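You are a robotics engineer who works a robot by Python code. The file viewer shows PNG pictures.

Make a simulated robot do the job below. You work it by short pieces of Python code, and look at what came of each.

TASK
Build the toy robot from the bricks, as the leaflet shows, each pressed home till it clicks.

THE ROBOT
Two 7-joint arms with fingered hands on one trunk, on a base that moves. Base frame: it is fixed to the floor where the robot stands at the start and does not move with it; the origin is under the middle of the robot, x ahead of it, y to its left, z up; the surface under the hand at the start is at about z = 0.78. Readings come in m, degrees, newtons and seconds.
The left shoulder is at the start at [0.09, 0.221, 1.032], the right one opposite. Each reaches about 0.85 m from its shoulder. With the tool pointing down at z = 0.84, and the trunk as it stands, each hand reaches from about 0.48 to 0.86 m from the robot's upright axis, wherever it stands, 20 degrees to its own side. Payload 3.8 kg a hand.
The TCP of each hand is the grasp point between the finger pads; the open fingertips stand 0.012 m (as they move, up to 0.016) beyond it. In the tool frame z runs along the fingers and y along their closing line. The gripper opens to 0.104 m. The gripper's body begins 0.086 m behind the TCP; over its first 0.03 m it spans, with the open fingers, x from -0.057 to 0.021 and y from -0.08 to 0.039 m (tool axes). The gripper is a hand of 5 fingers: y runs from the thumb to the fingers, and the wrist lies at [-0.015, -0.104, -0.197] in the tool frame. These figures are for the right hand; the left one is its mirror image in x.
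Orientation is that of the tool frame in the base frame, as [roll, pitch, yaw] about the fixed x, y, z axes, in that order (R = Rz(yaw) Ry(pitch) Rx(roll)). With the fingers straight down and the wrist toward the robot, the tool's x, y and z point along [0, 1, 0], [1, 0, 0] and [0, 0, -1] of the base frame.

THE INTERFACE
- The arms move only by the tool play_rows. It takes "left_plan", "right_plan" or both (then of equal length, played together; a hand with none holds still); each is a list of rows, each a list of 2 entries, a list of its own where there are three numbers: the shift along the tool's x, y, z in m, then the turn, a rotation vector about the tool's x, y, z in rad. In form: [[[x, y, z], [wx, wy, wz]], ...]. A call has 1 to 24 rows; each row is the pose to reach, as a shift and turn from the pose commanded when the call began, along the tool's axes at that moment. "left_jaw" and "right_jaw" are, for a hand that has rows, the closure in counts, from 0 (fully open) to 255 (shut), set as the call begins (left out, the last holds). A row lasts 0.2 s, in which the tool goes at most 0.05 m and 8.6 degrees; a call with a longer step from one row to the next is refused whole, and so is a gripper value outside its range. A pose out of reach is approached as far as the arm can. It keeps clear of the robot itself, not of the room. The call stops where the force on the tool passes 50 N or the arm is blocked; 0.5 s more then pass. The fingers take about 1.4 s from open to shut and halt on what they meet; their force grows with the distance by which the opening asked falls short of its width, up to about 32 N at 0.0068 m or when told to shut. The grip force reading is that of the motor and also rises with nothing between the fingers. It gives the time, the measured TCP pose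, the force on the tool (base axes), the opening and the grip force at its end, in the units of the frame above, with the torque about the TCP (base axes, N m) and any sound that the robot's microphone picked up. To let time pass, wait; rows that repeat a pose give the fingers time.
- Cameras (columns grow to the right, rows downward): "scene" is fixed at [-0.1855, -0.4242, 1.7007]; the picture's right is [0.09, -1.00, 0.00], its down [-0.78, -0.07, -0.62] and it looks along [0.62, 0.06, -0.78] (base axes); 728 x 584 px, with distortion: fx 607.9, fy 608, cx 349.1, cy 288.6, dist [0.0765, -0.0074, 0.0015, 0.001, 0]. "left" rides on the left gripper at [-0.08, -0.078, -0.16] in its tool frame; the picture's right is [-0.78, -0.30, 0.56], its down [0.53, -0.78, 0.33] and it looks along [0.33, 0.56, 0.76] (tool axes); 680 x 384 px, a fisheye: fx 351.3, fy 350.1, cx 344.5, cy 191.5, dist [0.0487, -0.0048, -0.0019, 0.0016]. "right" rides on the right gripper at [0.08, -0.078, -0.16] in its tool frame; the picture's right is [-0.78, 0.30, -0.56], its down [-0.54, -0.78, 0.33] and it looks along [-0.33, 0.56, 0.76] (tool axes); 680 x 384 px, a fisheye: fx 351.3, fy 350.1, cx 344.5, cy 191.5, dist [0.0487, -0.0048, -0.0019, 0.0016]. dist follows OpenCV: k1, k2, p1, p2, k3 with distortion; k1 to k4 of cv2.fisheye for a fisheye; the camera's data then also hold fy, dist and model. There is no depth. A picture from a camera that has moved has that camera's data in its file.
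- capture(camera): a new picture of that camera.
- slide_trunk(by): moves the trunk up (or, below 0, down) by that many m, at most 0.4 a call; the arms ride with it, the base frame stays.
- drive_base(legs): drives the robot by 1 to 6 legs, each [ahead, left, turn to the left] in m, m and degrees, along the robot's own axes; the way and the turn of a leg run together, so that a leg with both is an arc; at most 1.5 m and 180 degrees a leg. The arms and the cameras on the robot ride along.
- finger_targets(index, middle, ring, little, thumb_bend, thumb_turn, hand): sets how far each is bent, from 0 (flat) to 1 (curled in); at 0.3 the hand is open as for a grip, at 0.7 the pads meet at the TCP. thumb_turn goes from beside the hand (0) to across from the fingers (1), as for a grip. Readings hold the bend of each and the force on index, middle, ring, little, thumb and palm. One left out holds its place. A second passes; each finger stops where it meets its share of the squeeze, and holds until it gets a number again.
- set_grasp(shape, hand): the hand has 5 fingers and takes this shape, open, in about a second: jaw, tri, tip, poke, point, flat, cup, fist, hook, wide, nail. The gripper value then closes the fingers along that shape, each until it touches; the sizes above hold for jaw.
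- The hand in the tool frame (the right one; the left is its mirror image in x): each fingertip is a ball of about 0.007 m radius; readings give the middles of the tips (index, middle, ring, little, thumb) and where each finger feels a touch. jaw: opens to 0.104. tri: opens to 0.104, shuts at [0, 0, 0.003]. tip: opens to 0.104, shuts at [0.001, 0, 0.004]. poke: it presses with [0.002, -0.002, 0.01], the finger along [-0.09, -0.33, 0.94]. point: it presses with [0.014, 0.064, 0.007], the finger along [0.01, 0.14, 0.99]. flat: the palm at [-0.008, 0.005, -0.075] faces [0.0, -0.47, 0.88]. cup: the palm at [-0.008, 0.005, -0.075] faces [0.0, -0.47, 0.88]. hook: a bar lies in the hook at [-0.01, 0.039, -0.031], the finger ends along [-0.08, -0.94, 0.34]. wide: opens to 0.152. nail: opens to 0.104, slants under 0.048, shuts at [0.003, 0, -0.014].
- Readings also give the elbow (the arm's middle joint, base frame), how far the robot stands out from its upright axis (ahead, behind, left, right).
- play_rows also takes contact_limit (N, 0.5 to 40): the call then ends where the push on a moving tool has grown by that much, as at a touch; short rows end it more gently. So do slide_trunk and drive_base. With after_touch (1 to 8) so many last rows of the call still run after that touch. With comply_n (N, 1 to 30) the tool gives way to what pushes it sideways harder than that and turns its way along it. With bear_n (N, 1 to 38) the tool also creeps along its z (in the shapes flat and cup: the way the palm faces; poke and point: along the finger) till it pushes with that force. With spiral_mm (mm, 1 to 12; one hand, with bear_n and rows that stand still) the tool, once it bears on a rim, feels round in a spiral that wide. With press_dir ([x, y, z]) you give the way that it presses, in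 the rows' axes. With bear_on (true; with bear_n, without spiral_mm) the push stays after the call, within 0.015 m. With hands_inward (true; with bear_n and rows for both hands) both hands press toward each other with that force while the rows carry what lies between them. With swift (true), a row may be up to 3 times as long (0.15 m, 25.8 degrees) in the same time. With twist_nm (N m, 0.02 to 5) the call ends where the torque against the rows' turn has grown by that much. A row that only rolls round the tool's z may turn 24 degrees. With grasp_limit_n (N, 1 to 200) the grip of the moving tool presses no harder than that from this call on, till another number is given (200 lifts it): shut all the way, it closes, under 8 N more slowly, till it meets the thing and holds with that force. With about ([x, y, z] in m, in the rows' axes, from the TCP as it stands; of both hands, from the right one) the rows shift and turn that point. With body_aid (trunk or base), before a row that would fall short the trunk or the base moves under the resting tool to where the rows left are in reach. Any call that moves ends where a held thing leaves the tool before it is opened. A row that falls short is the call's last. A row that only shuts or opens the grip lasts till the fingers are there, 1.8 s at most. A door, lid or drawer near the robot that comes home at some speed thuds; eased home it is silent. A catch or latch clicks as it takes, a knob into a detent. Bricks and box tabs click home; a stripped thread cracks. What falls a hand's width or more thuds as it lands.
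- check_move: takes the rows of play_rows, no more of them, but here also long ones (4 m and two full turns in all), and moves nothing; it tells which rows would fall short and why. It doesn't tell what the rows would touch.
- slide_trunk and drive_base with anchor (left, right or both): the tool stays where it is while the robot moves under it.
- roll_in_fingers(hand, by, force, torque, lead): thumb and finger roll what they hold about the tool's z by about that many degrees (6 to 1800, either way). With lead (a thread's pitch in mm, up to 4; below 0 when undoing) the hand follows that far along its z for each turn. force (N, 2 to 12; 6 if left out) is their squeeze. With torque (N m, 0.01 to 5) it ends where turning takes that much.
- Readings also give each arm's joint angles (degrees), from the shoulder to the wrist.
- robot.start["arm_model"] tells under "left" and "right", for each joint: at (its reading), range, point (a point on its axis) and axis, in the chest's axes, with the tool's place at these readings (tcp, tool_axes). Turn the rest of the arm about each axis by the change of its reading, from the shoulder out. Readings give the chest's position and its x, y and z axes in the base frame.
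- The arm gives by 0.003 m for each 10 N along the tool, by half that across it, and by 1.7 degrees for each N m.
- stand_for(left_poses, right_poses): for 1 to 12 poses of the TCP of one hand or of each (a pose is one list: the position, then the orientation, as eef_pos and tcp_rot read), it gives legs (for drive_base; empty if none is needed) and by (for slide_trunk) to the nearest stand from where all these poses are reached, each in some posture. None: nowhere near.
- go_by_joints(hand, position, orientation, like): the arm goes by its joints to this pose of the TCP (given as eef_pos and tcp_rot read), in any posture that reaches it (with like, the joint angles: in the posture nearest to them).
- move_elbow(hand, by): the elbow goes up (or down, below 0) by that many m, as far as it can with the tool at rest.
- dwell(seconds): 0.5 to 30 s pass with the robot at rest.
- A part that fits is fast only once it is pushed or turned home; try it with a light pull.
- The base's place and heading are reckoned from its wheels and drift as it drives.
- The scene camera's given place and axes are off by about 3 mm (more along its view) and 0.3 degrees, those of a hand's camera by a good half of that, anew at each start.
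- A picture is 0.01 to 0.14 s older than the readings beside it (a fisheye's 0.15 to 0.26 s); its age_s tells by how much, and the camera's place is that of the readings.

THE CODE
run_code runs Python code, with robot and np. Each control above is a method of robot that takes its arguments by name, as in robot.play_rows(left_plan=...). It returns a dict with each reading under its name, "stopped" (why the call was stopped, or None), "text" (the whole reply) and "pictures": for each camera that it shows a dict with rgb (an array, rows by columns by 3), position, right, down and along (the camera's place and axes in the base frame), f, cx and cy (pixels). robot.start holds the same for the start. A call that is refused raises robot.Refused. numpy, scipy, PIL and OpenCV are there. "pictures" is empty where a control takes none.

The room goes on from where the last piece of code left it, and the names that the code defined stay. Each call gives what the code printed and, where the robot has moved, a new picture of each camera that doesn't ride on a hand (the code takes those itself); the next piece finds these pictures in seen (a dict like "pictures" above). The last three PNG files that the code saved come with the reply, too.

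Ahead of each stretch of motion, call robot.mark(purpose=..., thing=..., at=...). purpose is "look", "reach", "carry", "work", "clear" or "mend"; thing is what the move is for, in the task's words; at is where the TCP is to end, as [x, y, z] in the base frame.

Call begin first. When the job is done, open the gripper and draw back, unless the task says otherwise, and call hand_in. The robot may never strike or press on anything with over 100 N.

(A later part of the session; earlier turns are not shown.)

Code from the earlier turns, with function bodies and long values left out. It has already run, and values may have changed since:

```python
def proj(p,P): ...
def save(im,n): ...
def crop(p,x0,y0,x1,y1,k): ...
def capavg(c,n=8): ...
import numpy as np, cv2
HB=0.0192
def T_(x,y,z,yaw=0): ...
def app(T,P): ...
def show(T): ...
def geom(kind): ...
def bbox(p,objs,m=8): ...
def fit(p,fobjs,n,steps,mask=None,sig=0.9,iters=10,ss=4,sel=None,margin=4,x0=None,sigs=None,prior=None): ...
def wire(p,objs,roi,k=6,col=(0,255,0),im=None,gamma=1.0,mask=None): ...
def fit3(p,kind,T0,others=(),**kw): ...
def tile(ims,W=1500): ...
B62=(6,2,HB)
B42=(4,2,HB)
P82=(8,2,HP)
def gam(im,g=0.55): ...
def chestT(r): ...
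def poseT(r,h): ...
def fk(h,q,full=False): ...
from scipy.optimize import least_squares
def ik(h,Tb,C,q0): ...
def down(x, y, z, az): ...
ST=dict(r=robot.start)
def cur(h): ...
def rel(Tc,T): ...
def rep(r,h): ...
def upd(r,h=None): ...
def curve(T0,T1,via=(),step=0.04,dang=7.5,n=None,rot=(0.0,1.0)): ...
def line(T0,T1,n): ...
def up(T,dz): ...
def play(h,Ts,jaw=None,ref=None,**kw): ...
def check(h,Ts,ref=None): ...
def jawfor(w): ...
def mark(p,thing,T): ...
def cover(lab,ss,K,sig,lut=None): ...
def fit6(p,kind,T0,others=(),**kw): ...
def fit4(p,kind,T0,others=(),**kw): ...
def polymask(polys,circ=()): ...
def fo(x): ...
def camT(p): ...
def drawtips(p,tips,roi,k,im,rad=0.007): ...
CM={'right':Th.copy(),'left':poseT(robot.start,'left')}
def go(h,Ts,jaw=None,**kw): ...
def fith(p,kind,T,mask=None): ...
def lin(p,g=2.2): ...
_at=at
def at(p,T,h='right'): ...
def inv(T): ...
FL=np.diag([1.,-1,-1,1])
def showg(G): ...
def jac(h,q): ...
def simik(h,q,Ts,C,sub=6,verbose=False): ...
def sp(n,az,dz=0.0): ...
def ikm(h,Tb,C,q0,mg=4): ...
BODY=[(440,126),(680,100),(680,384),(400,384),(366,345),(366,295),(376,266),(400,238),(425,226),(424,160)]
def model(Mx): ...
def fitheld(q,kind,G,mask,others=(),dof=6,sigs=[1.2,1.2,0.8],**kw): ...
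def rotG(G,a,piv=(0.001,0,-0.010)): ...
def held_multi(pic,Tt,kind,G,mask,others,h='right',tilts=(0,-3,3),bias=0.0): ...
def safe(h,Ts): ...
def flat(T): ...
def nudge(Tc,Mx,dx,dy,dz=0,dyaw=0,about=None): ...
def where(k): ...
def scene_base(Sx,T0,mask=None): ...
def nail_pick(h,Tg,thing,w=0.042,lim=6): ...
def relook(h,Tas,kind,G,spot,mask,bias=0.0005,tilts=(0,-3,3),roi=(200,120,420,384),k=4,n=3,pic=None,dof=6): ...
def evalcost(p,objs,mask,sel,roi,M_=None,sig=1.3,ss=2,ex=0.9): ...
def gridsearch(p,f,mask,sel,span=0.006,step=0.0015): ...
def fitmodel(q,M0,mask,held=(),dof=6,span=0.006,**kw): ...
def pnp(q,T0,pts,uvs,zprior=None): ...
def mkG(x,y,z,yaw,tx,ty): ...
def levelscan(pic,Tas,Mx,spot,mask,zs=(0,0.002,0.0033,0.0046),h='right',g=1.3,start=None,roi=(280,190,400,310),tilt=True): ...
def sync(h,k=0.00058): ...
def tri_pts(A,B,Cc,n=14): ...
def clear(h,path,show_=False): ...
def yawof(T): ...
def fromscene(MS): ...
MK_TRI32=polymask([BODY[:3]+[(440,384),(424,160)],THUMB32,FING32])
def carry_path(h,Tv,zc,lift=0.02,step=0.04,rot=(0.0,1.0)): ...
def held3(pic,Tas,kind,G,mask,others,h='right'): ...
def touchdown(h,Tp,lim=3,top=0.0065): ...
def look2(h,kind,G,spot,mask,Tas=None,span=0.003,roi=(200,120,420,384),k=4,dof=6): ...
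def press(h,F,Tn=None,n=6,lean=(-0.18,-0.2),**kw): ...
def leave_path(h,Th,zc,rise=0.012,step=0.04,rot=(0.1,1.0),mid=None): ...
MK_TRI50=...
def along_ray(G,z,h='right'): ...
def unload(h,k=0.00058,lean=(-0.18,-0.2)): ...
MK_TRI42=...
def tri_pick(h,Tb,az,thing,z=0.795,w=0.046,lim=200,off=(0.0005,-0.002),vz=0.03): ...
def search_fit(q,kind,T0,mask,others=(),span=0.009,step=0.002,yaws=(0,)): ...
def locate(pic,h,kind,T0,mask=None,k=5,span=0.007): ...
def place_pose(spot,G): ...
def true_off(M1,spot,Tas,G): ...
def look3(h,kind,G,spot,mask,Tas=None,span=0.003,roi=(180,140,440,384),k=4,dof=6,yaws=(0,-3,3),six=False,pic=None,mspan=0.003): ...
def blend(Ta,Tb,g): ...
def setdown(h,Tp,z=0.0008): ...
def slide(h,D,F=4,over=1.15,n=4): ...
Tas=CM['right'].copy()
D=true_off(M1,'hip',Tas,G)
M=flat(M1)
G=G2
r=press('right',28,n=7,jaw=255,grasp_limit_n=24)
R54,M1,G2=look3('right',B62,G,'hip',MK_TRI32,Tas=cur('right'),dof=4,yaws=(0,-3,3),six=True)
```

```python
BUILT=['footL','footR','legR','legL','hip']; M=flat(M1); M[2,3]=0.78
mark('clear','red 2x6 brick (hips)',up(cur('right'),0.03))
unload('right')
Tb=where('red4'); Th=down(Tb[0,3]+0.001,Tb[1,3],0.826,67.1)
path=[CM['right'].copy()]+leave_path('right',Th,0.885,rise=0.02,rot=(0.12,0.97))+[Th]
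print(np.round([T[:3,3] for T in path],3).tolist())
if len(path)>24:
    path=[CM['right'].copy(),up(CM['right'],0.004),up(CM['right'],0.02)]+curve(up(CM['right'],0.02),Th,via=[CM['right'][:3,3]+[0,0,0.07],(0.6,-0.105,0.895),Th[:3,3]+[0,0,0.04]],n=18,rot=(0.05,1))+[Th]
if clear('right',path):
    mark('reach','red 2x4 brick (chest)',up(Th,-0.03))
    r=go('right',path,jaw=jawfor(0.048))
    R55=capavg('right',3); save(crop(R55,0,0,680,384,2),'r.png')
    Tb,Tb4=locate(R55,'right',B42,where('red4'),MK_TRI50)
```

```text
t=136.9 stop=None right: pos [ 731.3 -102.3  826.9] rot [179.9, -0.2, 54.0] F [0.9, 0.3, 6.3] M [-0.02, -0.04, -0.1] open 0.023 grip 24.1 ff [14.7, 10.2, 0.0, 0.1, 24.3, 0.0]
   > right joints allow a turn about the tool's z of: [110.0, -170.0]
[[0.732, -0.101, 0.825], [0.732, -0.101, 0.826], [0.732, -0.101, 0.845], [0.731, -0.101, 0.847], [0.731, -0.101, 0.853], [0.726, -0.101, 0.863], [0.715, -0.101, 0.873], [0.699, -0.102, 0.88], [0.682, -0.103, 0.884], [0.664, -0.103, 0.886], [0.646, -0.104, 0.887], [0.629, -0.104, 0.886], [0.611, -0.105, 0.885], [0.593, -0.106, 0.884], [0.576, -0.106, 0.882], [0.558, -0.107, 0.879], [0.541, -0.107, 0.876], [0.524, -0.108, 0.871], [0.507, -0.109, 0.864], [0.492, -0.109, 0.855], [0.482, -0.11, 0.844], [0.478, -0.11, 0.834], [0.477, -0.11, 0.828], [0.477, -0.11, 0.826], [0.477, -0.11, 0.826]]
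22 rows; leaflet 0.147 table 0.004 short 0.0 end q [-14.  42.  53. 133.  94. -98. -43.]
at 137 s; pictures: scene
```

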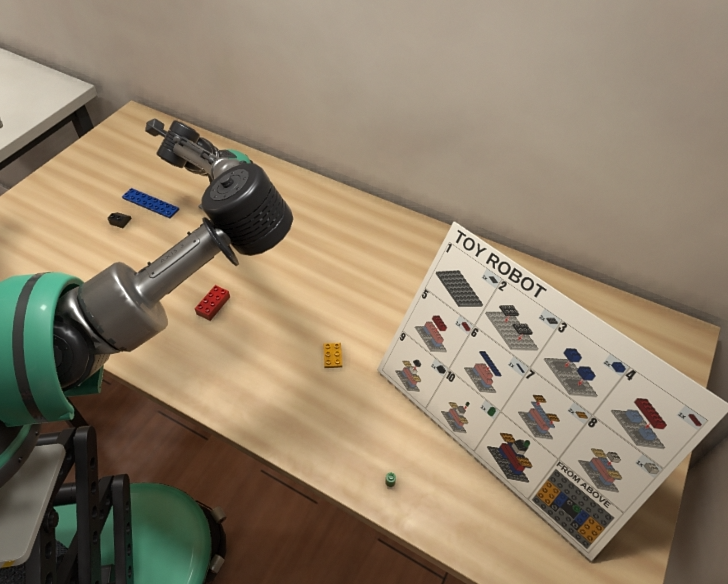

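```python
T0=CM['right']; Tg=up(Th,-0.031)
def mkpath(Th,mid,rot,n=18,rise=0.02,zc=0.07):
    T0=CM['right']; return [T0.copy(),up(T0,0.004),up(T0,rise)]+curve(up(T0,rise),Th,via=[T0[:3,3]+[0,0,zc],mid,Th[:3,3]+[0,0,0.04]],n=n,rot=rot)+[Th]
C1=chestT(ST['r']); print(ST['r']['right_joint angles'],ST['r']['right_elbow'])
for mid in [(0.6,-0.105,0.895),(0.6,-0.2,0.9),(0.62,0.0,0.9),(0.6,-0.105,0.98)]:
    for rot in [(0.0,0.7),(0.05,1),(0.3,1)]:
        o=simik('right',ST['r']['right_joint angles'],mkpath(Th,mid,rot)+[Tg],C1,sub=3); print(mid,rot,np.round(o[-1][0]),np.round(o[-1][2][3],3),round(max(x[1] for x in o),1))
```

```text
[-27.4, 119.5, 31.1, 104.4, 67.3, -66.5, 93.2] [0.3844, -0.2396, 1.1293]
(0.6, -0.105, 0.895) (0.0, 0.7) [-17.  40.  51. 132.  90. -95. -47.] [ 0.155 -0.244  0.85 ] 0.0
(0.6, -0.105, 0.895) (0.05, 1) [-16.  39.  50. 132.  90. -96. -47.] [ 0.157 -0.241  0.846] 0.0
(0.6, -0.105, 0.895) (0.3, 1) [-15.  38.  50. 132.  89. -97. -47.] [ 0.159 -0.238  0.841] 0.0
(0.6, -0.2, 0.9) (0.0, 0.7) [-16.  39.  50. 132.  90. -96. -47.] [ 0.157 -0.241  0.846] 0.0
(0.6, -0.2, 0.9) (0.05, 1) [-15.  39.  50. 132.  89. -96. -47.] [ 0.158 -0.239  0.842] 0.0
(0.6, -0.2, 0.9) (0.3, 1) [-14.  38.  50. 132.  89. -98. -47.] [ 0.16  -0.235  0.838] 0.0
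(0.62, 0.0, 0.9) (0.0, 0.7) [-19.  41.  51. 132.  91. -93. -47.] [ 0.153 -0.248  0.855] 0.0
(0.62, 0.0, 0.9) (0.05, 1) [-17.  40.  51. 132.  91. -95. -47.] [ 0.155 -0.244  0.85 ] 0.0
(0.62, 0.0, 0.9) (0.3, 1) [-16.  39.  50. 132.  90. -96. -47.] [ 0.157 -0.241  0.845] 0.0
(0.6, -0.105, 0.98) (0.0, 0.7) [-15.  38.  50. 132.  89. -97. -47.] [ 0.159 -0.237  0.84 ] 0.0
(0.6, -0.105, 0.98) (0.05, 1) [-13.  37.  49. 132.  88. -99. -47.] [ 0.162 -0.231  0.833] 0.0
(0.6, -0.105, 0.98) (0.3, 1) [ -11.   36.   49.  132.   87. -100.  -47.] [ 0.166 -0.225  0.827] 0.0
at 137 s; pictures: none, as the robot has not moved
```

```python
Th=down(Tb[0,3]+0.001,Tb[1,3],0.862,67.1)
T0=CM['right']; path=[T0.copy(),up(T0,0.004),up(T0,0.02)]+curve(up(T0,0.02),Th,via=[T0[:3,3]+[0,0,0.07],(0.6,-0.08,0.895),Th[:3,3]+[0,0,0.02]],n=17,rot=(0.03,0.97))
if clear('right',path):
    mark('reach','red 2x4 brick (chest)',up(Th,-0.067))
    r=go('right',path,jaw=jawfor(0.048)); print(r['right_elbow'])
    r=upd(robot.move_elbow(hand='right',by=0.09),'right'); print(r['right_elbow'],r['right_joint angles'])
    R55=capavg('right',3); save(crop(R55,0,0,680,384,2),'r.png')
    Tb,Tb4=locate(R55,'right',B42,where('red4'),MK_TRI50)
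```

```text
20 rows; leaflet 0.147 table 0.012 short 0.0 end q [ -11.   46.   56.  132.   98. -102.  -38.]
at 137 s; pictures: none, as the robot has not moved
```

```python
mark('clear','red 2x6 brick (hips)',up(cur('right'),0.09))
r=go('right',[T0.copy(),up(T0,0.003)],jaw=jawfor(0.048))
a=cur('right'); r=upd(robot.slide_trunk(by=0.09),['right','left']); print(r['chest position'],r['chest axes'],r['right_joint angles'],r['right_elbow'],r['trunk travel left (down, up)'])
CM['right']=down(*cur('right')[:3,3],yawof(cur('right'))-90)
Th=down(Tb[0,3]+0.001,Tb[1,3],0.826,67.1)
path=curve(CM['right'],Th,via=[(0.6,-0.08,0.92),Th[:3,3]+[0,0,0.05]],rot=(0,0.95))+[Th]
print(clear('right',path+[up(Th,-0.031)]))
```

```text
t=139.3 stop=None right: pos [ 731.5 -101.3  825.8] rot [-179.8, 0.0, 54.3] F [-0.3, -0.2, 0.1] M [0.0, 0.04, -0.02] open 0.0482 grip 0.1 ff [0.0, 0.0, 0.0, 0.1, 0.0, 0.0]
   > right joints allow a turn about the tool's z of: [110.0, -170.0]
t=141.0 stop=None right: pos [ 730.1 -102.3  914.7] rot [-179.6, 0.2, 54.3] F [-0.3, -0.2, 0.2] M [0.01, -0.02, -0.02] open 0.0482 grip 0.0 ff [0.0, 0.0, 0.0, 0.1, 0.0, 0.1]
t=141.0 stop=None left: pos [ 570.6  239.6 1136.3] rot [-179.7, -0.2, 102.3] F [-1.0, 0.6, -0.1] M [-0.02, 0.01, 0.0] open 0.1038 grip 0.0 ff [0.0, 0.0, 0.0, 0.1, 0.0, 0.1]
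[0.09, 0.1757, 1.1424] [[0.9661, 0.2084, -0.1522], [-0.2108, 0.9775, 0.0002], [0.1488, 0.0319, 0.9884]] [-40.1, 129.1, 28.9, 94.7, 73.4, -58.8, 92.9] [0.3841, -0.2084, 1.2478] [-0.216, 0.241]
21 rows; leaflet 0.204 table 0.136 short 0.0 end q [-32.  49.  34. 121.  87. -72. -55.]
True
at 141 s; pictures: scene
```

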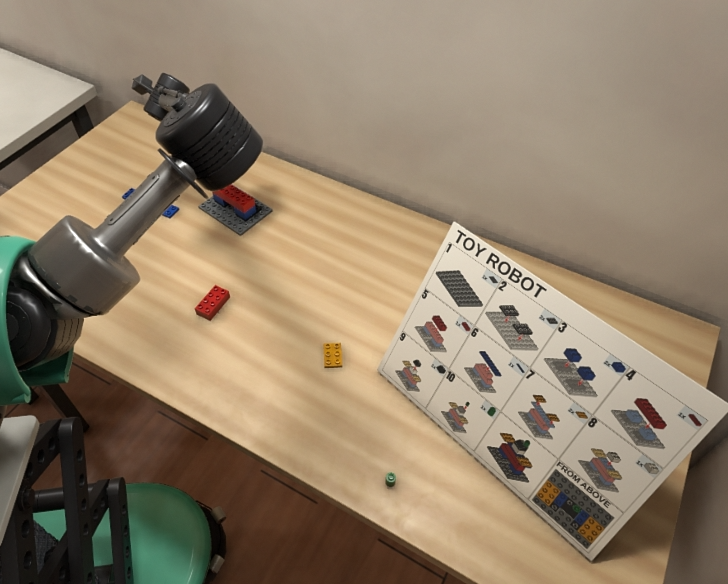

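```python
CM['right']=cur('right')
path=curve(CM['right'],Th,via=[(0.6,-0.08,0.92),Th[:3,3]+[0,0,0.05]],rot=(0,0.95))+[Th]
mark('reach','red 2x4 brick (chest)',up(Th,-0.031))
r=go('right',path); print(r['right_elbow'],r['right_joint angles'])
R55=capavg('right',3); save(crop(R55,0,0,680,384,2),'r.png')
Tb,Tb4=locate(R55,'right',B42,where('red4'),MK_TRI50)
```

```text
t=145.1 stop=None right: pos [ 477.8 -108.1  826.5] rot [179.6, 0.3, 157.0] F [0.6, -0.2, 0.0] M [-0.02, 0.04, 0.01] open 0.0482 grip 0.0 ff [0.0, 0.0, 0.0, 0.1, 0.0, 0.0]
   > right joints allow a turn about the tool's z of: [60.0, -160.0]
[0.1311, -0.2806, 0.9867] [-32.0, 49.1, 39.2, 123.8, 88.9, -74.7, -52.1]
3dof pos [ 475.6  -111.75  780.  ] rpy [  0.     0.   -22.21] 6.9 | 4dof pos [ 481.18 -109.65  770.92] rpy [  0.    0.  -21.8]
at 145 s; pictures: scene, r.png, a.png
```

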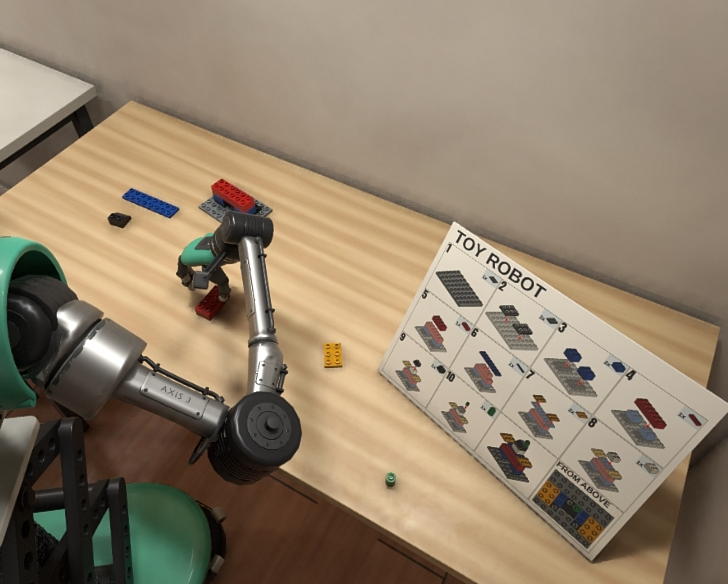

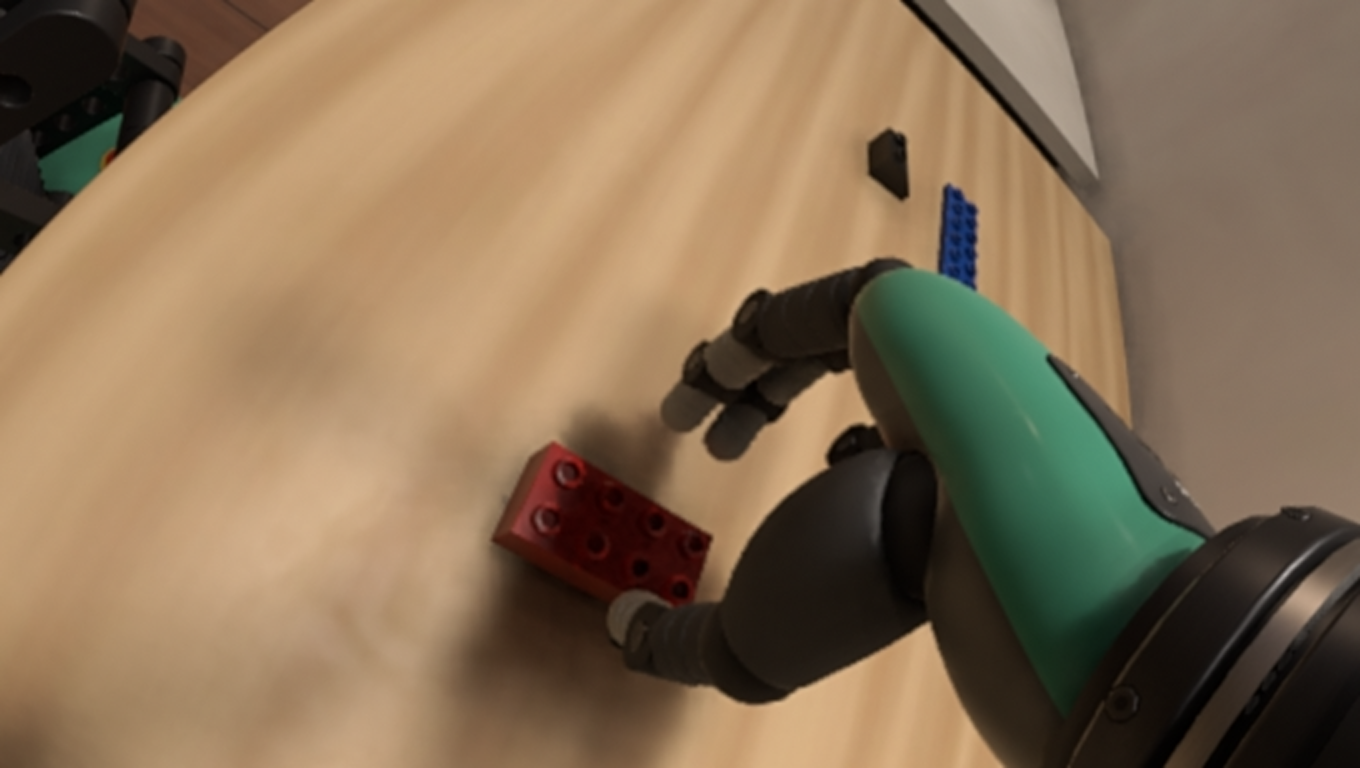

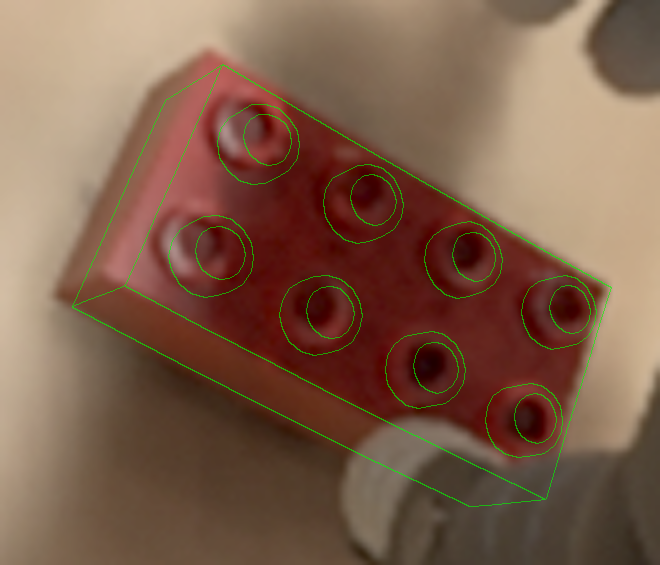

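```python
def pnp3(q,T0,pts,uvs):
    g=lambda x:T_(x[0],x[1],0)@T0@T_(0,0,0,x[2])
    s=least_squares(lambda x:(proj(q,app(g(x),pts))-np.array(uvs)).ravel(),np.zeros(3),x_scale=[1e-3,1e-3,1]); print('pnp',show(g(s.x)),np.round(s.fun,1)); return g(s.x)
q=at(R55,CM['right']); a,b=0.0318,0.0158
Tb=pnp3(q,where('red4'),[(-a,b,HB),(a,b,HB),(-a,-b,0)],[(276.3,221.3),(355.8,268.3),(246.3,270.3)])
ims=[]
for g in (0.6,1.0):
    rr=fit3(lin(_at(R55,CM['right']),g),B42,Tb,mask=MK_TRI42,sigs=[1,0.8],smin=10,margin=3); print(show(rr['T'])); ims.append(wire(q,rr['objs'],rr['roi'],5,gamma=0.6))
save(tile(ims),'a.png')
```

```text
pnp pos [ 475.34 -111.28  780.  ] rpy [  0.     0.   -22.36] [ 0.3 -0.8  1.7 -0.1 -1.6  0.8]
pos [ 475.08 -111.    780.  ] rpy [  0.     0.   -23.06]
pos [ 475.32 -111.23  780.  ] rpy [  0.     0.   -23.04]
at 145 s; pictures: a.png
```

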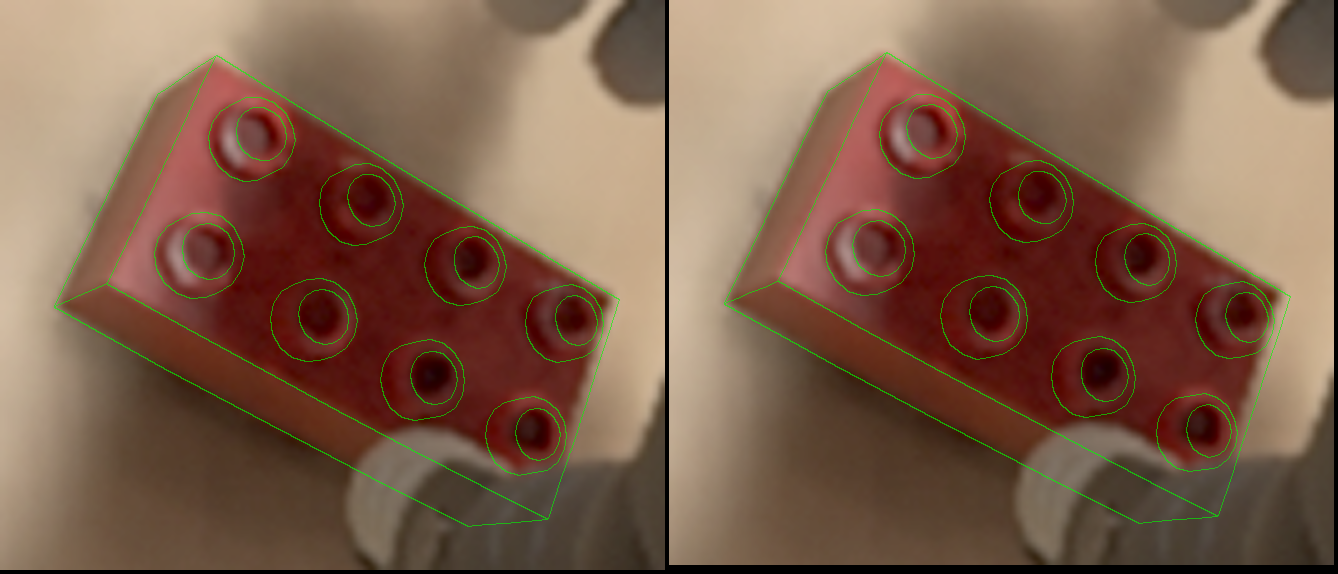

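```python
Tb=rr['T']@T_(0,0,0,180)
r=tri_pick('right',Tb,yawof(Tb)-90,'red 2x4 brick (chest)',w=0.044,lim=14,off=(0.0005,-0.0015))
zp=r['right_eef_pos'][2]-0.78
R56=capavg('right',3); qq=lin(_at(R56,CM['right']),1.0)
rr=search_fit(qq,B42,Tb,MK_TRI32,span=0.003,step=0.0015,yaws=(0,-2,2)); G=inv(CM['right'])@rr['T']; print(showg(G),rr['rms'],zp)
save(wire(qq,rr['objs'],rr['roi'],4,gamma=0.6),'b.png')
G=along_ray(G,(0.015+zp)/2)
Tp=place_pose('torso',G); Tv=up(Tp,0.0046+0.004); print(show(Tv))
path=carry_path('right',Tv,0.895,rot=(0.0,0.85))+[Tv]
print(len(path),np.round([T[:3,3] for T in path],3).tolist())
if clear('right',path):
    mark('carry','red 2x4 brick (chest)',Tp)
    r=go('right',path); print(r['right_fingertips'])
    R57,M1,G2=look3('right',B42,G,'torso',MK_TRI32,Tas=CM['right'],dof=4,mspan=0.0045,six=True)
```

```text
t=146.7 stop=None right: pos [ 476.6 -111.3  794.9] rot [179.6, 0.3, 156.9] F [0.4, 0.0, -0.5] M [0.0, -0.01, -0.02] open 0.043 grip 0.1 ff [0.0, 0.0, 0.0, 0.0, 0.0, 0.0]
   > right joints allow a turn about the tool's z of: [170.0, -160.0]
t=148.6 stop=None right: pos [ 476.6 -111.   795. ] rot [179.6, 0.3, 156.9] F [-0.5, -1.1, 0.4] M [0.0, -0.02, -0.02] open 0.027 grip 14.0 ff [6.9, 6.9, 0.1, 0.0, 13.7, 0.0]
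   > right joints allow a turn about the tool's z of: [170.0, -160.0]
[[0.0092, 0.0156, 0.0044], [-0.0091, 0.0156, 0.0046], None, None, [-0.0004, -0.0166, 0.0028]] [[0.008, 0.0201, 0.0039], [-0.0079, 0.02, 0.0038], [-0.0246, -0.0068, -0.0631], [-0.0362, -0.0069, -0.0675], [-0.0006, -0.021, 0.003]]
in tool [-0.98  2.74 15.  ] yaw 0.04 tilt about tool x 0.00, about tool y -0.00 10.525860061933288 0.015000000000000013
pos [732.05 -97.75 854.1 ] rpy [180.     0.    54.69]
22 [[0.474, -0.112, 0.797], [0.474, -0.112, 0.805], [0.475, -0.112, 0.817], [0.478, -0.112, 0.834], [0.485, -0.112, 0.853], [0.496, -0.111, 0.87], [0.512, -0.11, 0.883], [0.53, -0.109, 0.892], [0.55, -0.108, 0.897], [0.57, -0.107, 0.899], [0.591, -0.106, 0.9], [0.611, -0.105, 0.9], [0.632, -0.103, 0.9], [0.652, -0.102, 0.898], [0.673, -0.101, 0.896], [0.693, -0.1, 0.892], [0.712, -0.099, 0.885], [0.725, -0.098, 0.874], [0.731, -0.098, 0.864], [0.732, -0.098, 0.857], [0.732, -0.098, 0.854], [0.732, -0.098, 0.854]]
22 rows; leaflet 0.182 table 0.136 short 0.0 end q [ 46.  50. -31.  93.  24. -89.  66.]
t=153.6 stop=None right: pos [732.6 -97.6 854.7] rot [179.9, 0.0, 54.8] F [-0.5, 0.3, -0.3] M [0.0, 0.0, 0.0] open 0.0269 grip 13.8 ff [6.8, 7.0, 0.0, 0.0, 13.7, 0.0]
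   > right joints allow a turn about the tool's z of: [50.0, -140.0]
[[0.008, 0.0201, 0.0039], [-0.0079, 0.02, 0.0038], [-0.0251, -0.0039, -0.0664], [-0.0371, -0.0056, -0.0701], [0.0009, -0.0217, 0.0039]]
base pos [ 732.22 -100.51  778.77] rpy [ 0.    0.   55.94] 5.2
  3dof 1.3 in tool [-0.21  2.64 15.  ] yaw -1.53 tilt about tool x 0.00, about tool y 0.00 0.858
  3dof 2.2 in tool [-0.31  2.73 15.  ] yaw -1.44 tilt about tool x 0.00, about tool y 0.00 0.579
  g1.3 in tool [-0.22  2.63 16.56] yaw -1.77 tilt about tool x 1.51, about tool y 1.29 0.848
  g2.2 in tool [-0.14  3.29 16.8 ] yaw -1.17 tilt about tool x 0.01, about tool y 1.85 0.582
true offset pos [ 2.18 -0.49  9.83] rpy [ 0.    0.   -2.74]
at 154 s; pictures: scene, b.png, a.png
```

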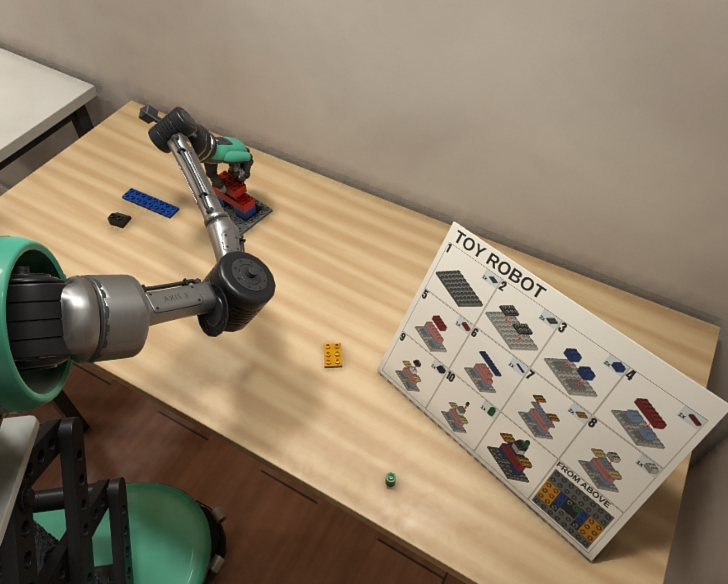

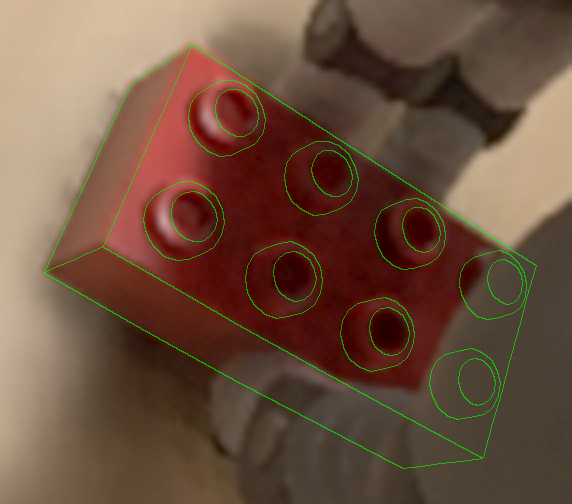

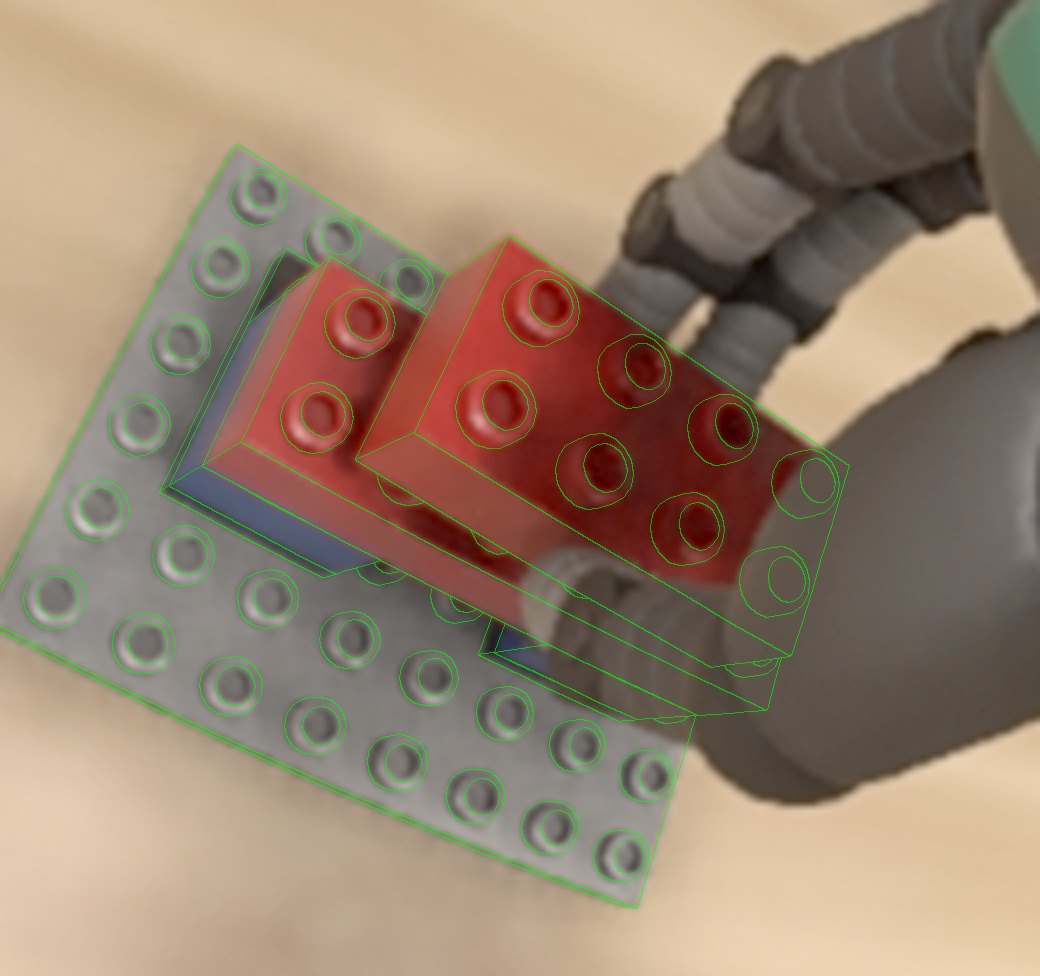

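```python
M=flat(M1); G=G2
Tp=place_pose('torso',G); Tc=CM['right'].copy(); Tc[2,3]=Tp[2,3]; Tp=blend(Tc,Tp,0.9)
mark('work','red 2x4 brick (chest)',Tp)
def setdown(h,Tp,z=0.001):
    r=go(h,[up(Tp,0.0075),up(Tp,0.0065),up(Tp,0.0045),up(Tp,z),up(Tp,z)],contact_limit=6)
    if r['stopped']: CM[h]=Tp.copy(); sync(h)
    print('above home by',round((r[h+'_eef_pos'][2]-Tp[2,3])*1000,1)); return r
r=setdown('right',Tp); print(r['right_fingertips'])
R58,M1,G2=look3('right',B42,G,'torso',MK_TRI32,dof=4)
```

```text
t=154.8 stop=None right: pos [731.3 -97.2 847.8] rot [179.8, -0.1, 56.8] F [-0.7, -0.9, 3.8] M [0.01, 0.02, -0.01] open 0.027 grip 13.9 ff [6.9, 7.2, 0.1, 0.0, 14.8, 0.1]
   > right joints allow a turn about the tool's z of: [100.0, -130.0]
above home by 3.5
[[0.008, 0.0201, 0.0039], [-0.0079, 0.02, 0.0038], [-0.0251, -0.0039, -0.0664], [-0.0371, -0.0056, -0.0701], [-0.0009, -0.0216, 0.0034]]
base pos [ 731.82 -100.16  779.44] rpy [ 0.    0.   56.09] 4.5
  3dof 1.3 in tool [-0.56  2.67 15.  ] yaw -0.83 tilt about tool x 0.00, about tool y -0.00 0.776
  3dof 2.2 in tool [-0.56  2.61 15.  ] yaw -0.90 tilt about tool x 0.00, about tool y 0.00 0.484
true offset pos [-0.15 -0.54  2.86] rpy [0.  0.  0.2]
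at 155 s; pictures: scene, a.png
```

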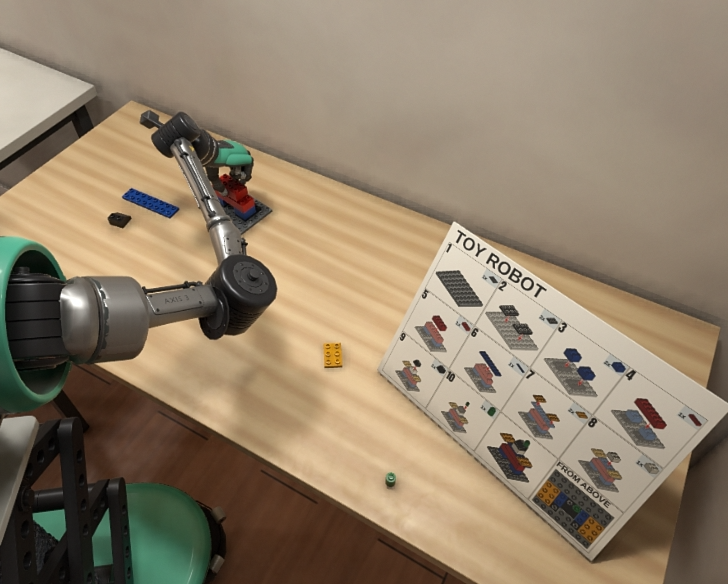

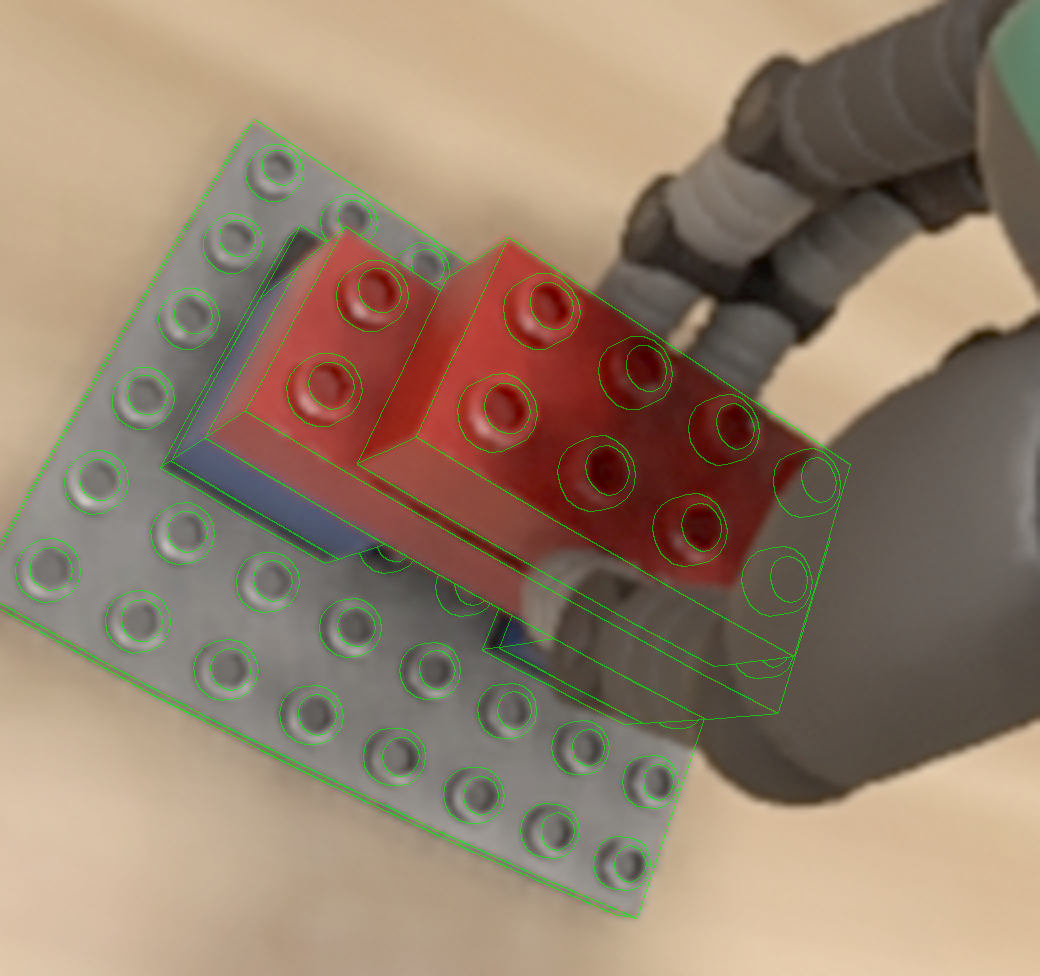

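```python
M=flat(M1); G=G2
r=press('right',28,n=7,lean=(-0.1,-0.05),jaw=255,grasp_limit_n=22)
R59,M1,G2=look3('right',B42,G,'torso',MK_TRI32,Tas=cur('right'),dof=4)
```

```text
t=156.5 stop=None right: pos [731.9 -97.7 843.1] rot [178.9, -0.8, 56.8] F [1.0, 1.0, 26.2] M [0.01, 0.04, 0.02] open 0.0265 grip 21.8 ff [12.3, 13.1, 0.0, 0.1, 25.3, 0.0]
   > right joints allow a turn about the tool's z of: [100.0, -130.0]
   > heard: click
   !! commanded pose uncertain
[[0.0076, 0.0146, 0.0029], [-0.0086, 0.0147, 0.0029], None, None, [0.0, -0.0157, 0.0024]]
base pos [733.33 -99.07 780.17] rpy [ 0.    0.   55.63] 4.5
  3dof 1.3 in tool [-1.28  3.59 15.  ] yaw -0.60 tilt about tool x 0.00, about tool y 0.00 0.809
  3dof 2.2 in tool [-1.26  3.61 15.  ] yaw -0.54 tilt about tool x 0.00, about tool y 0.00 0.48
true offset pos [-0.38 -1.43 -2.52] rpy [-1.09 -0.81  0.6 ]
at 157 s; pictures: scene, a.png
```

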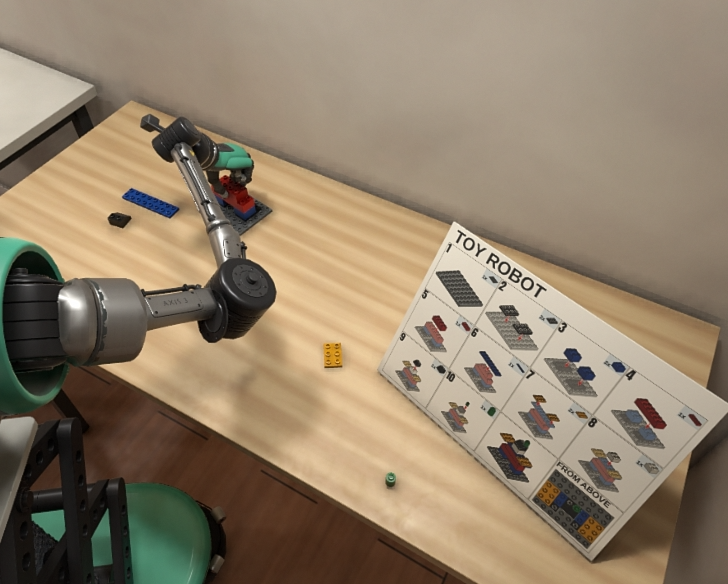

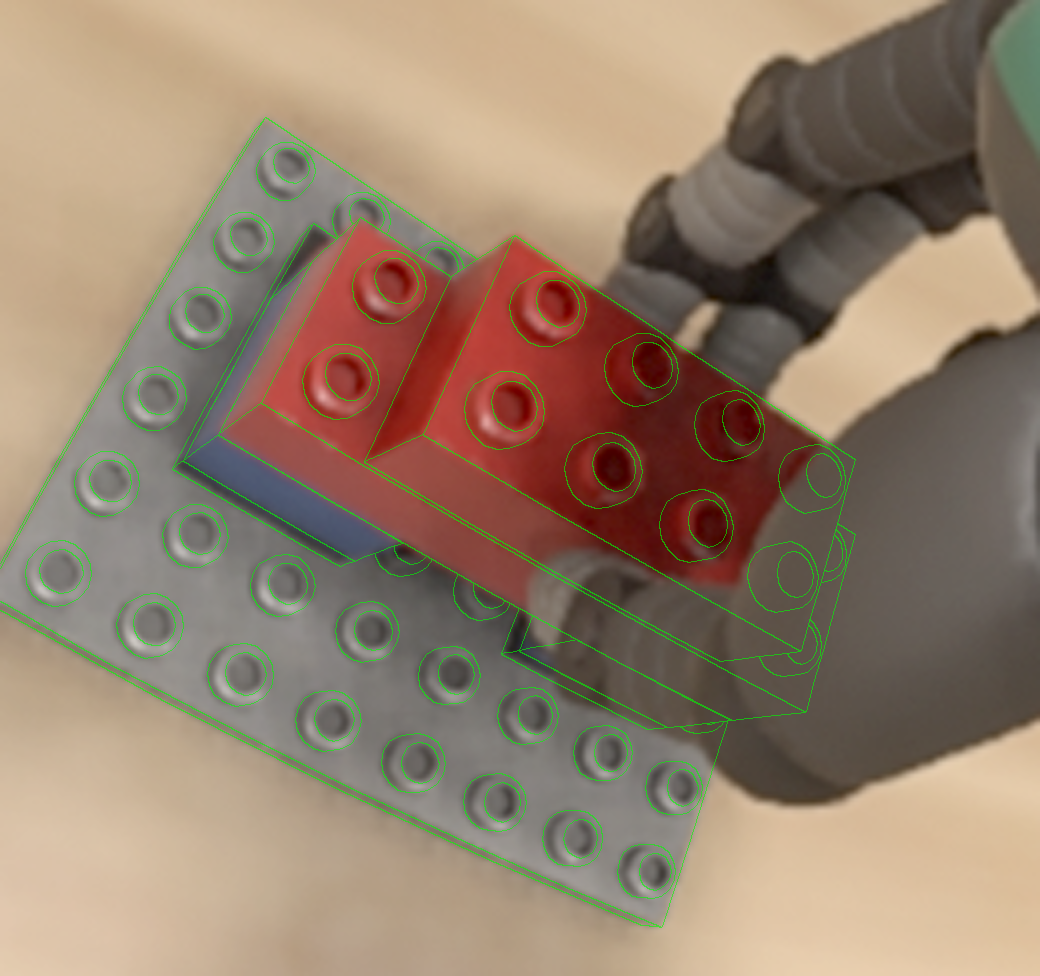

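```python
BUILT=['footL','footR','legR','legL','hip','torso']; M=flat(M1); M[2,3]=0.78
mark('clear','red 2x4 brick (chest)',up(cur('right'),0.03))
unload('right',lean=(-0.1,-0.05))
Tb=where('blue8'); Th=down(Tb[0,3],Tb[1,3],0.828,-22.7)
T0=CM['right']; path=[T0.copy(),up(T0,0.004),up(T0,0.02)]+curve(up(T0,0.02),Th,via=[T0[:3,3]+[0,0,0.055],(0.73,0.02,0.895),Th[:3,3]+[0,0,0.035]],step=0.035)
print(np.round([T[:3,3] for T in path],3).tolist())
if clear('right',path+[up(Th,-0.055)]):
    mark('reach','blue 2x8 plate (shoulders)',up(Th,-0.055))
    r=go('right',path,jaw=jawfor(0.048))
    r=upd(robot.set_grasp(shape='nail',hand='right'),'right')
    R60=capavg('right',3); save(crop(R60,0,0,680,384,2),'r.png')
    MK_OPEN=polymask([BODY,[(288,345),(300,322),(360,300),(366,384),(290,384)],[(352,185),(362,160),(400,140),(440,126),(440,230),(400,264),(370,260),(380,200)],[(356,300),(366,272),(385,246),(410,228),(440,226),(440,384),(356,384)]])
    Tb,Tb4=locate(R60,'right',P82,where('blue8'),MK_OPEN)
```

```text
t=157.2 stop=None right: pos [731.7 -98.  843.7] rot [179.7, -0.3, 56.9] F [1.1, 0.9, 6.3] M [-0.01, -0.02, -0.02] open 0.0251 grip 22.1 ff [11.2, 10.7, 0.1, 0.0, 21.9, 0.0]
   > right joints allow a turn about the tool's z of: [100.0, -130.0]
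[[0.73, -0.099, 0.842], [0.73, -0.099, 0.846], [0.73, -0.099, 0.862], [0.73, -0.098, 0.871], [0.73, -0.079, 0.888], [0.73, -0.047, 0.893], [0.73, -0.015, 0.891], [0.731, 0.017, 0.886], [0.731, 0.047, 0.877], [0.732, 0.074, 0.86], [0.732, 0.087, 0.837], [0.732, 0.087, 0.828]]
13 rows; leaflet 0.202 table 0.098 short 0.0 end q [ 49.  28. -44.  82.  11. -83.  68.]
t=161.5 stop=None right: pos [732.6  87.8 823.3] rot [179.8, 0.2, 66.9] F [0.5, -0.7, -0.4] M [0.02, -0.02, -0.06] open 0.0481 grip 0.0 ff [0.0, 0.0, 0.0, 0.0, 0.1, 0.0]
   > right joints allow a turn about the tool's z of: [80.0, -130.0]
t=162.4 stop=None right: pos [732.9  87.7 823.1] rot [179.9, 0.2, 67.4] F [-0.1, -0.5, 0.2] M [0.0, 0.02, -0.02] open 0.0919 grip 0.0 ff [0.0, 0.0, 0.0, 0.0, 0.1, 0.0]
3dof pos [731.57  83.34 780.  ] rpy [ 0.    0.   67.58] 4.2 | 4dof pos [730.54  84.5  783.96] rpy [ 0.   0.  67.6]
at 163 s; pictures: scene, r.png, a.png
```

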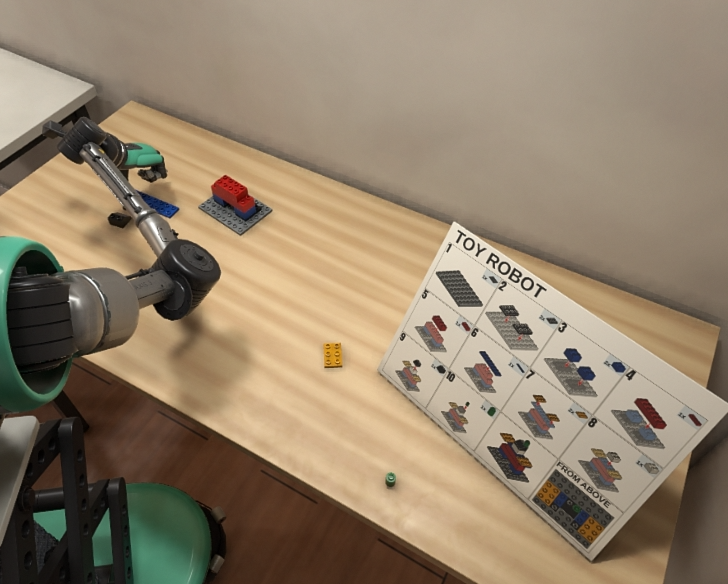

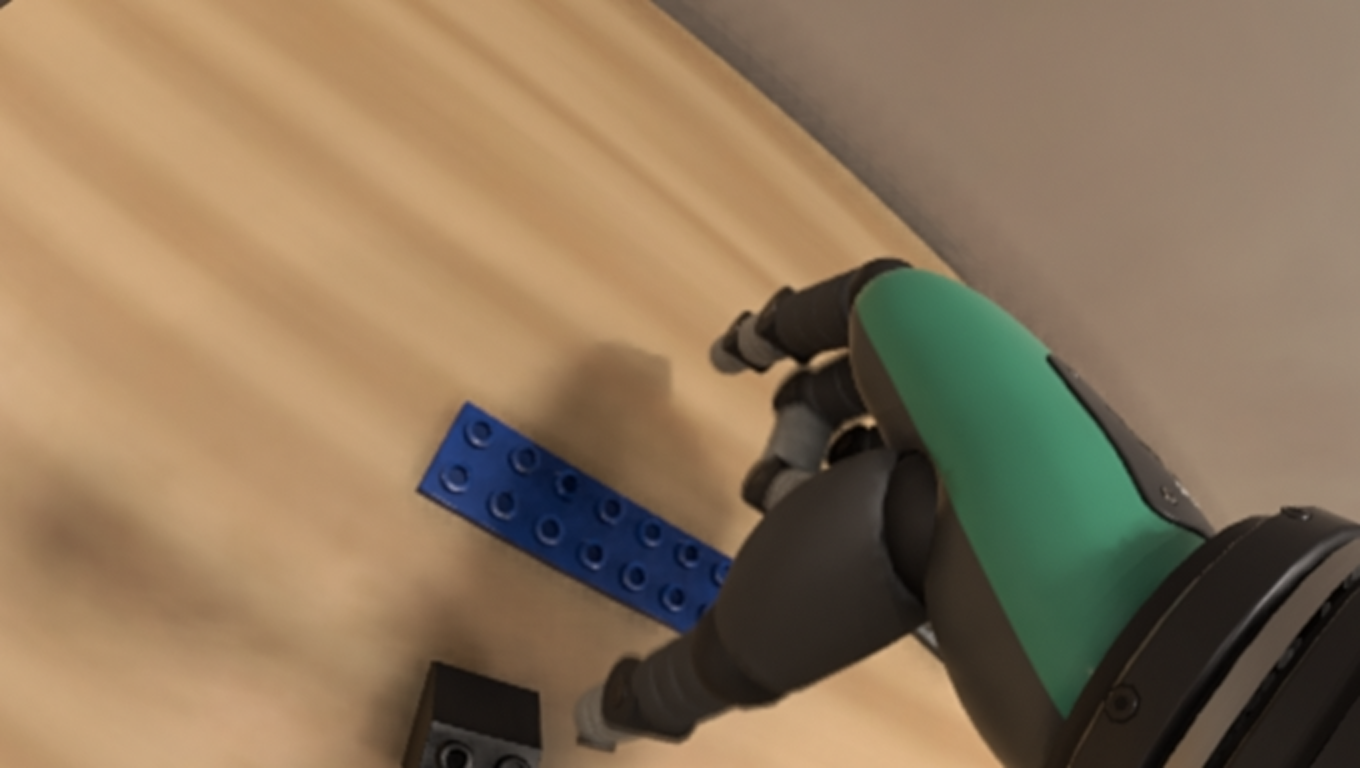

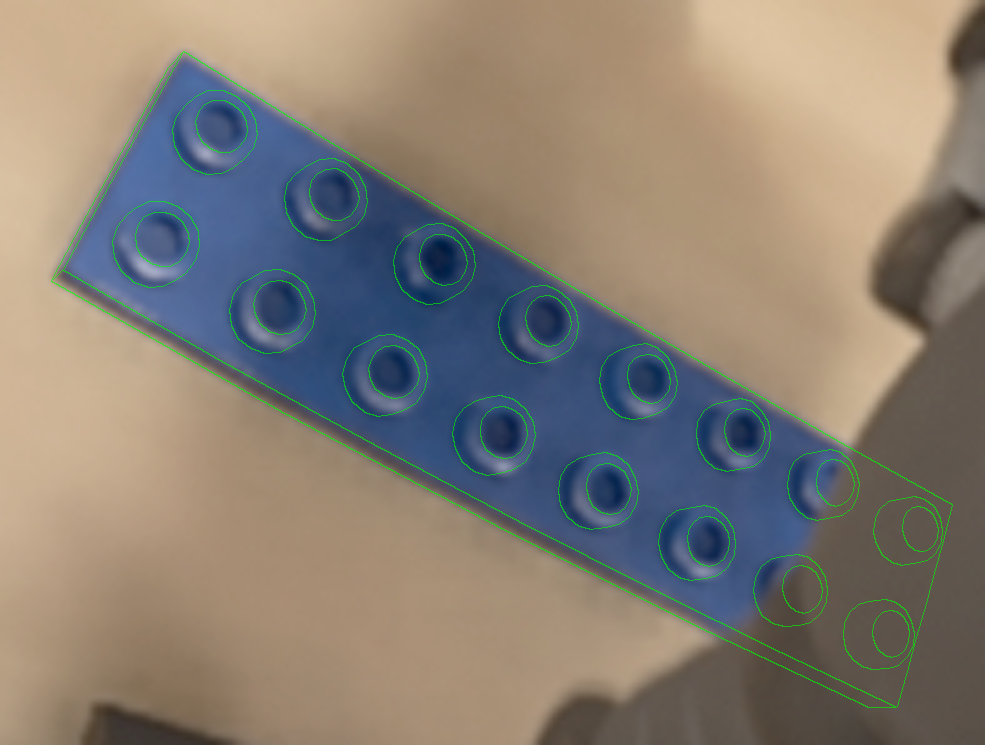

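```python
CM['right'][2,3]-=0.0044; Tb=Tb4.copy(); Tb[2,3]=0.78
Tg=down(Tb[0,3],Tb[1,3],0.778,yawof(Tb)-90)@T_(0.0,-0.001,0)
r=nail_pick('right',Tg,'blue 2x8 plate (shoulders)')
if r is not None:
    G=T_(0.0,0.0012,-0.0058)@FL
    Tp=place_pose('sh',G); mark('carry','blue 2x8 plate (shoulders)',Tp)
    T0=CM['right']; r=go('right',[up(T0,0.003),up(T0,0.010),up(T0,0.022),up(T0,0.036),up(T0,0.042)]); print(r.get('right_touch'),r['right_fingertips'])
    R61=capavg('right',3); save(gam(crop(R61,200,130,440,384,4),0.6),'r.png')
```

```text
t=165.2 stop=None right: pos [730.5  85.7 777.6] rot [179.9, 0.2, 67.4] F [-0.4, 0.0, 0.3] M [0.01, -0.03, -0.04] open 0.0428 grip 0.0 ff [0.0, 0.1, 0.1, 0.0, 0.1, 0.0]
   > right joints allow a turn about the tool's z of: [70.0, -130.0]
t=166.5 stop=None right: pos [730.2  85.3 772.7] rot [179.6, 0.2, 67.4] F [-0.6, -0.6, 4.2] M [0.0, -0.04, -0.02] open 0.0429 grip 0.1 ff [2.8, 0.0, 0.1, 0.0, 1.6, 0.0]
   > right joints allow a turn about the tool's z of: [70.0, -120.0]
   !! commanded pose uncertain
[[0.0045, 0.0238, -0.0074], None, None, None, [-0.0028, -0.0229, -0.0065]]
t=167.4 stop=None right: pos [729.1  85.7 774.5] rot [179.6, 0.1, 67.4] F [0.7, 0.3, 4.0] M [-0.03, -0.02, -0.02] open 0.0288 grip 3.6 ff [4.8, 0.1, 0.0, 0.0, 2.0, 0.0]
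   > right joints allow a turn about the tool's z of: [70.0, -130.0]
   !! commanded pose uncertain
[[0.0047, 0.0148, -0.009], None, None, None, [0.0024, -0.0174, -0.0131]] [[0.0021, 0.0198, -0.0138], [-0.0085, -0.0039, -0.047], [-0.0246, -0.0071, -0.0552], [-0.0361, -0.0084, -0.0618], [0.0025, -0.0247, -0.0146]]
t=169.0 stop=None right: pos [730.1  83.6 812.4] rot [179.6, 0.2, 67.4] F [0.1, 0.2, -0.8] M [-0.02, 0.01, -0.01] open 0.0264 grip 5.7 ff [6.2, 0.0, 0.0, 0.0, 6.1, 0.0]
   > right joints allow a turn about the tool's z of: [80.0, -130.0]
[[0.0001, 0.0148, -0.0101], None, None, None, [-0.0004, -0.0157, -0.0093]] [[0.0021, 0.0198, -0.0138], [-0.0087, -0.0028, -0.0591], [-0.0253, -0.0064, -0.0647], [-0.0359, -0.0056, -0.0705], [0.0022, -0.0217, -0.0151]]
at 169 s; pictures: scene, r.png
```

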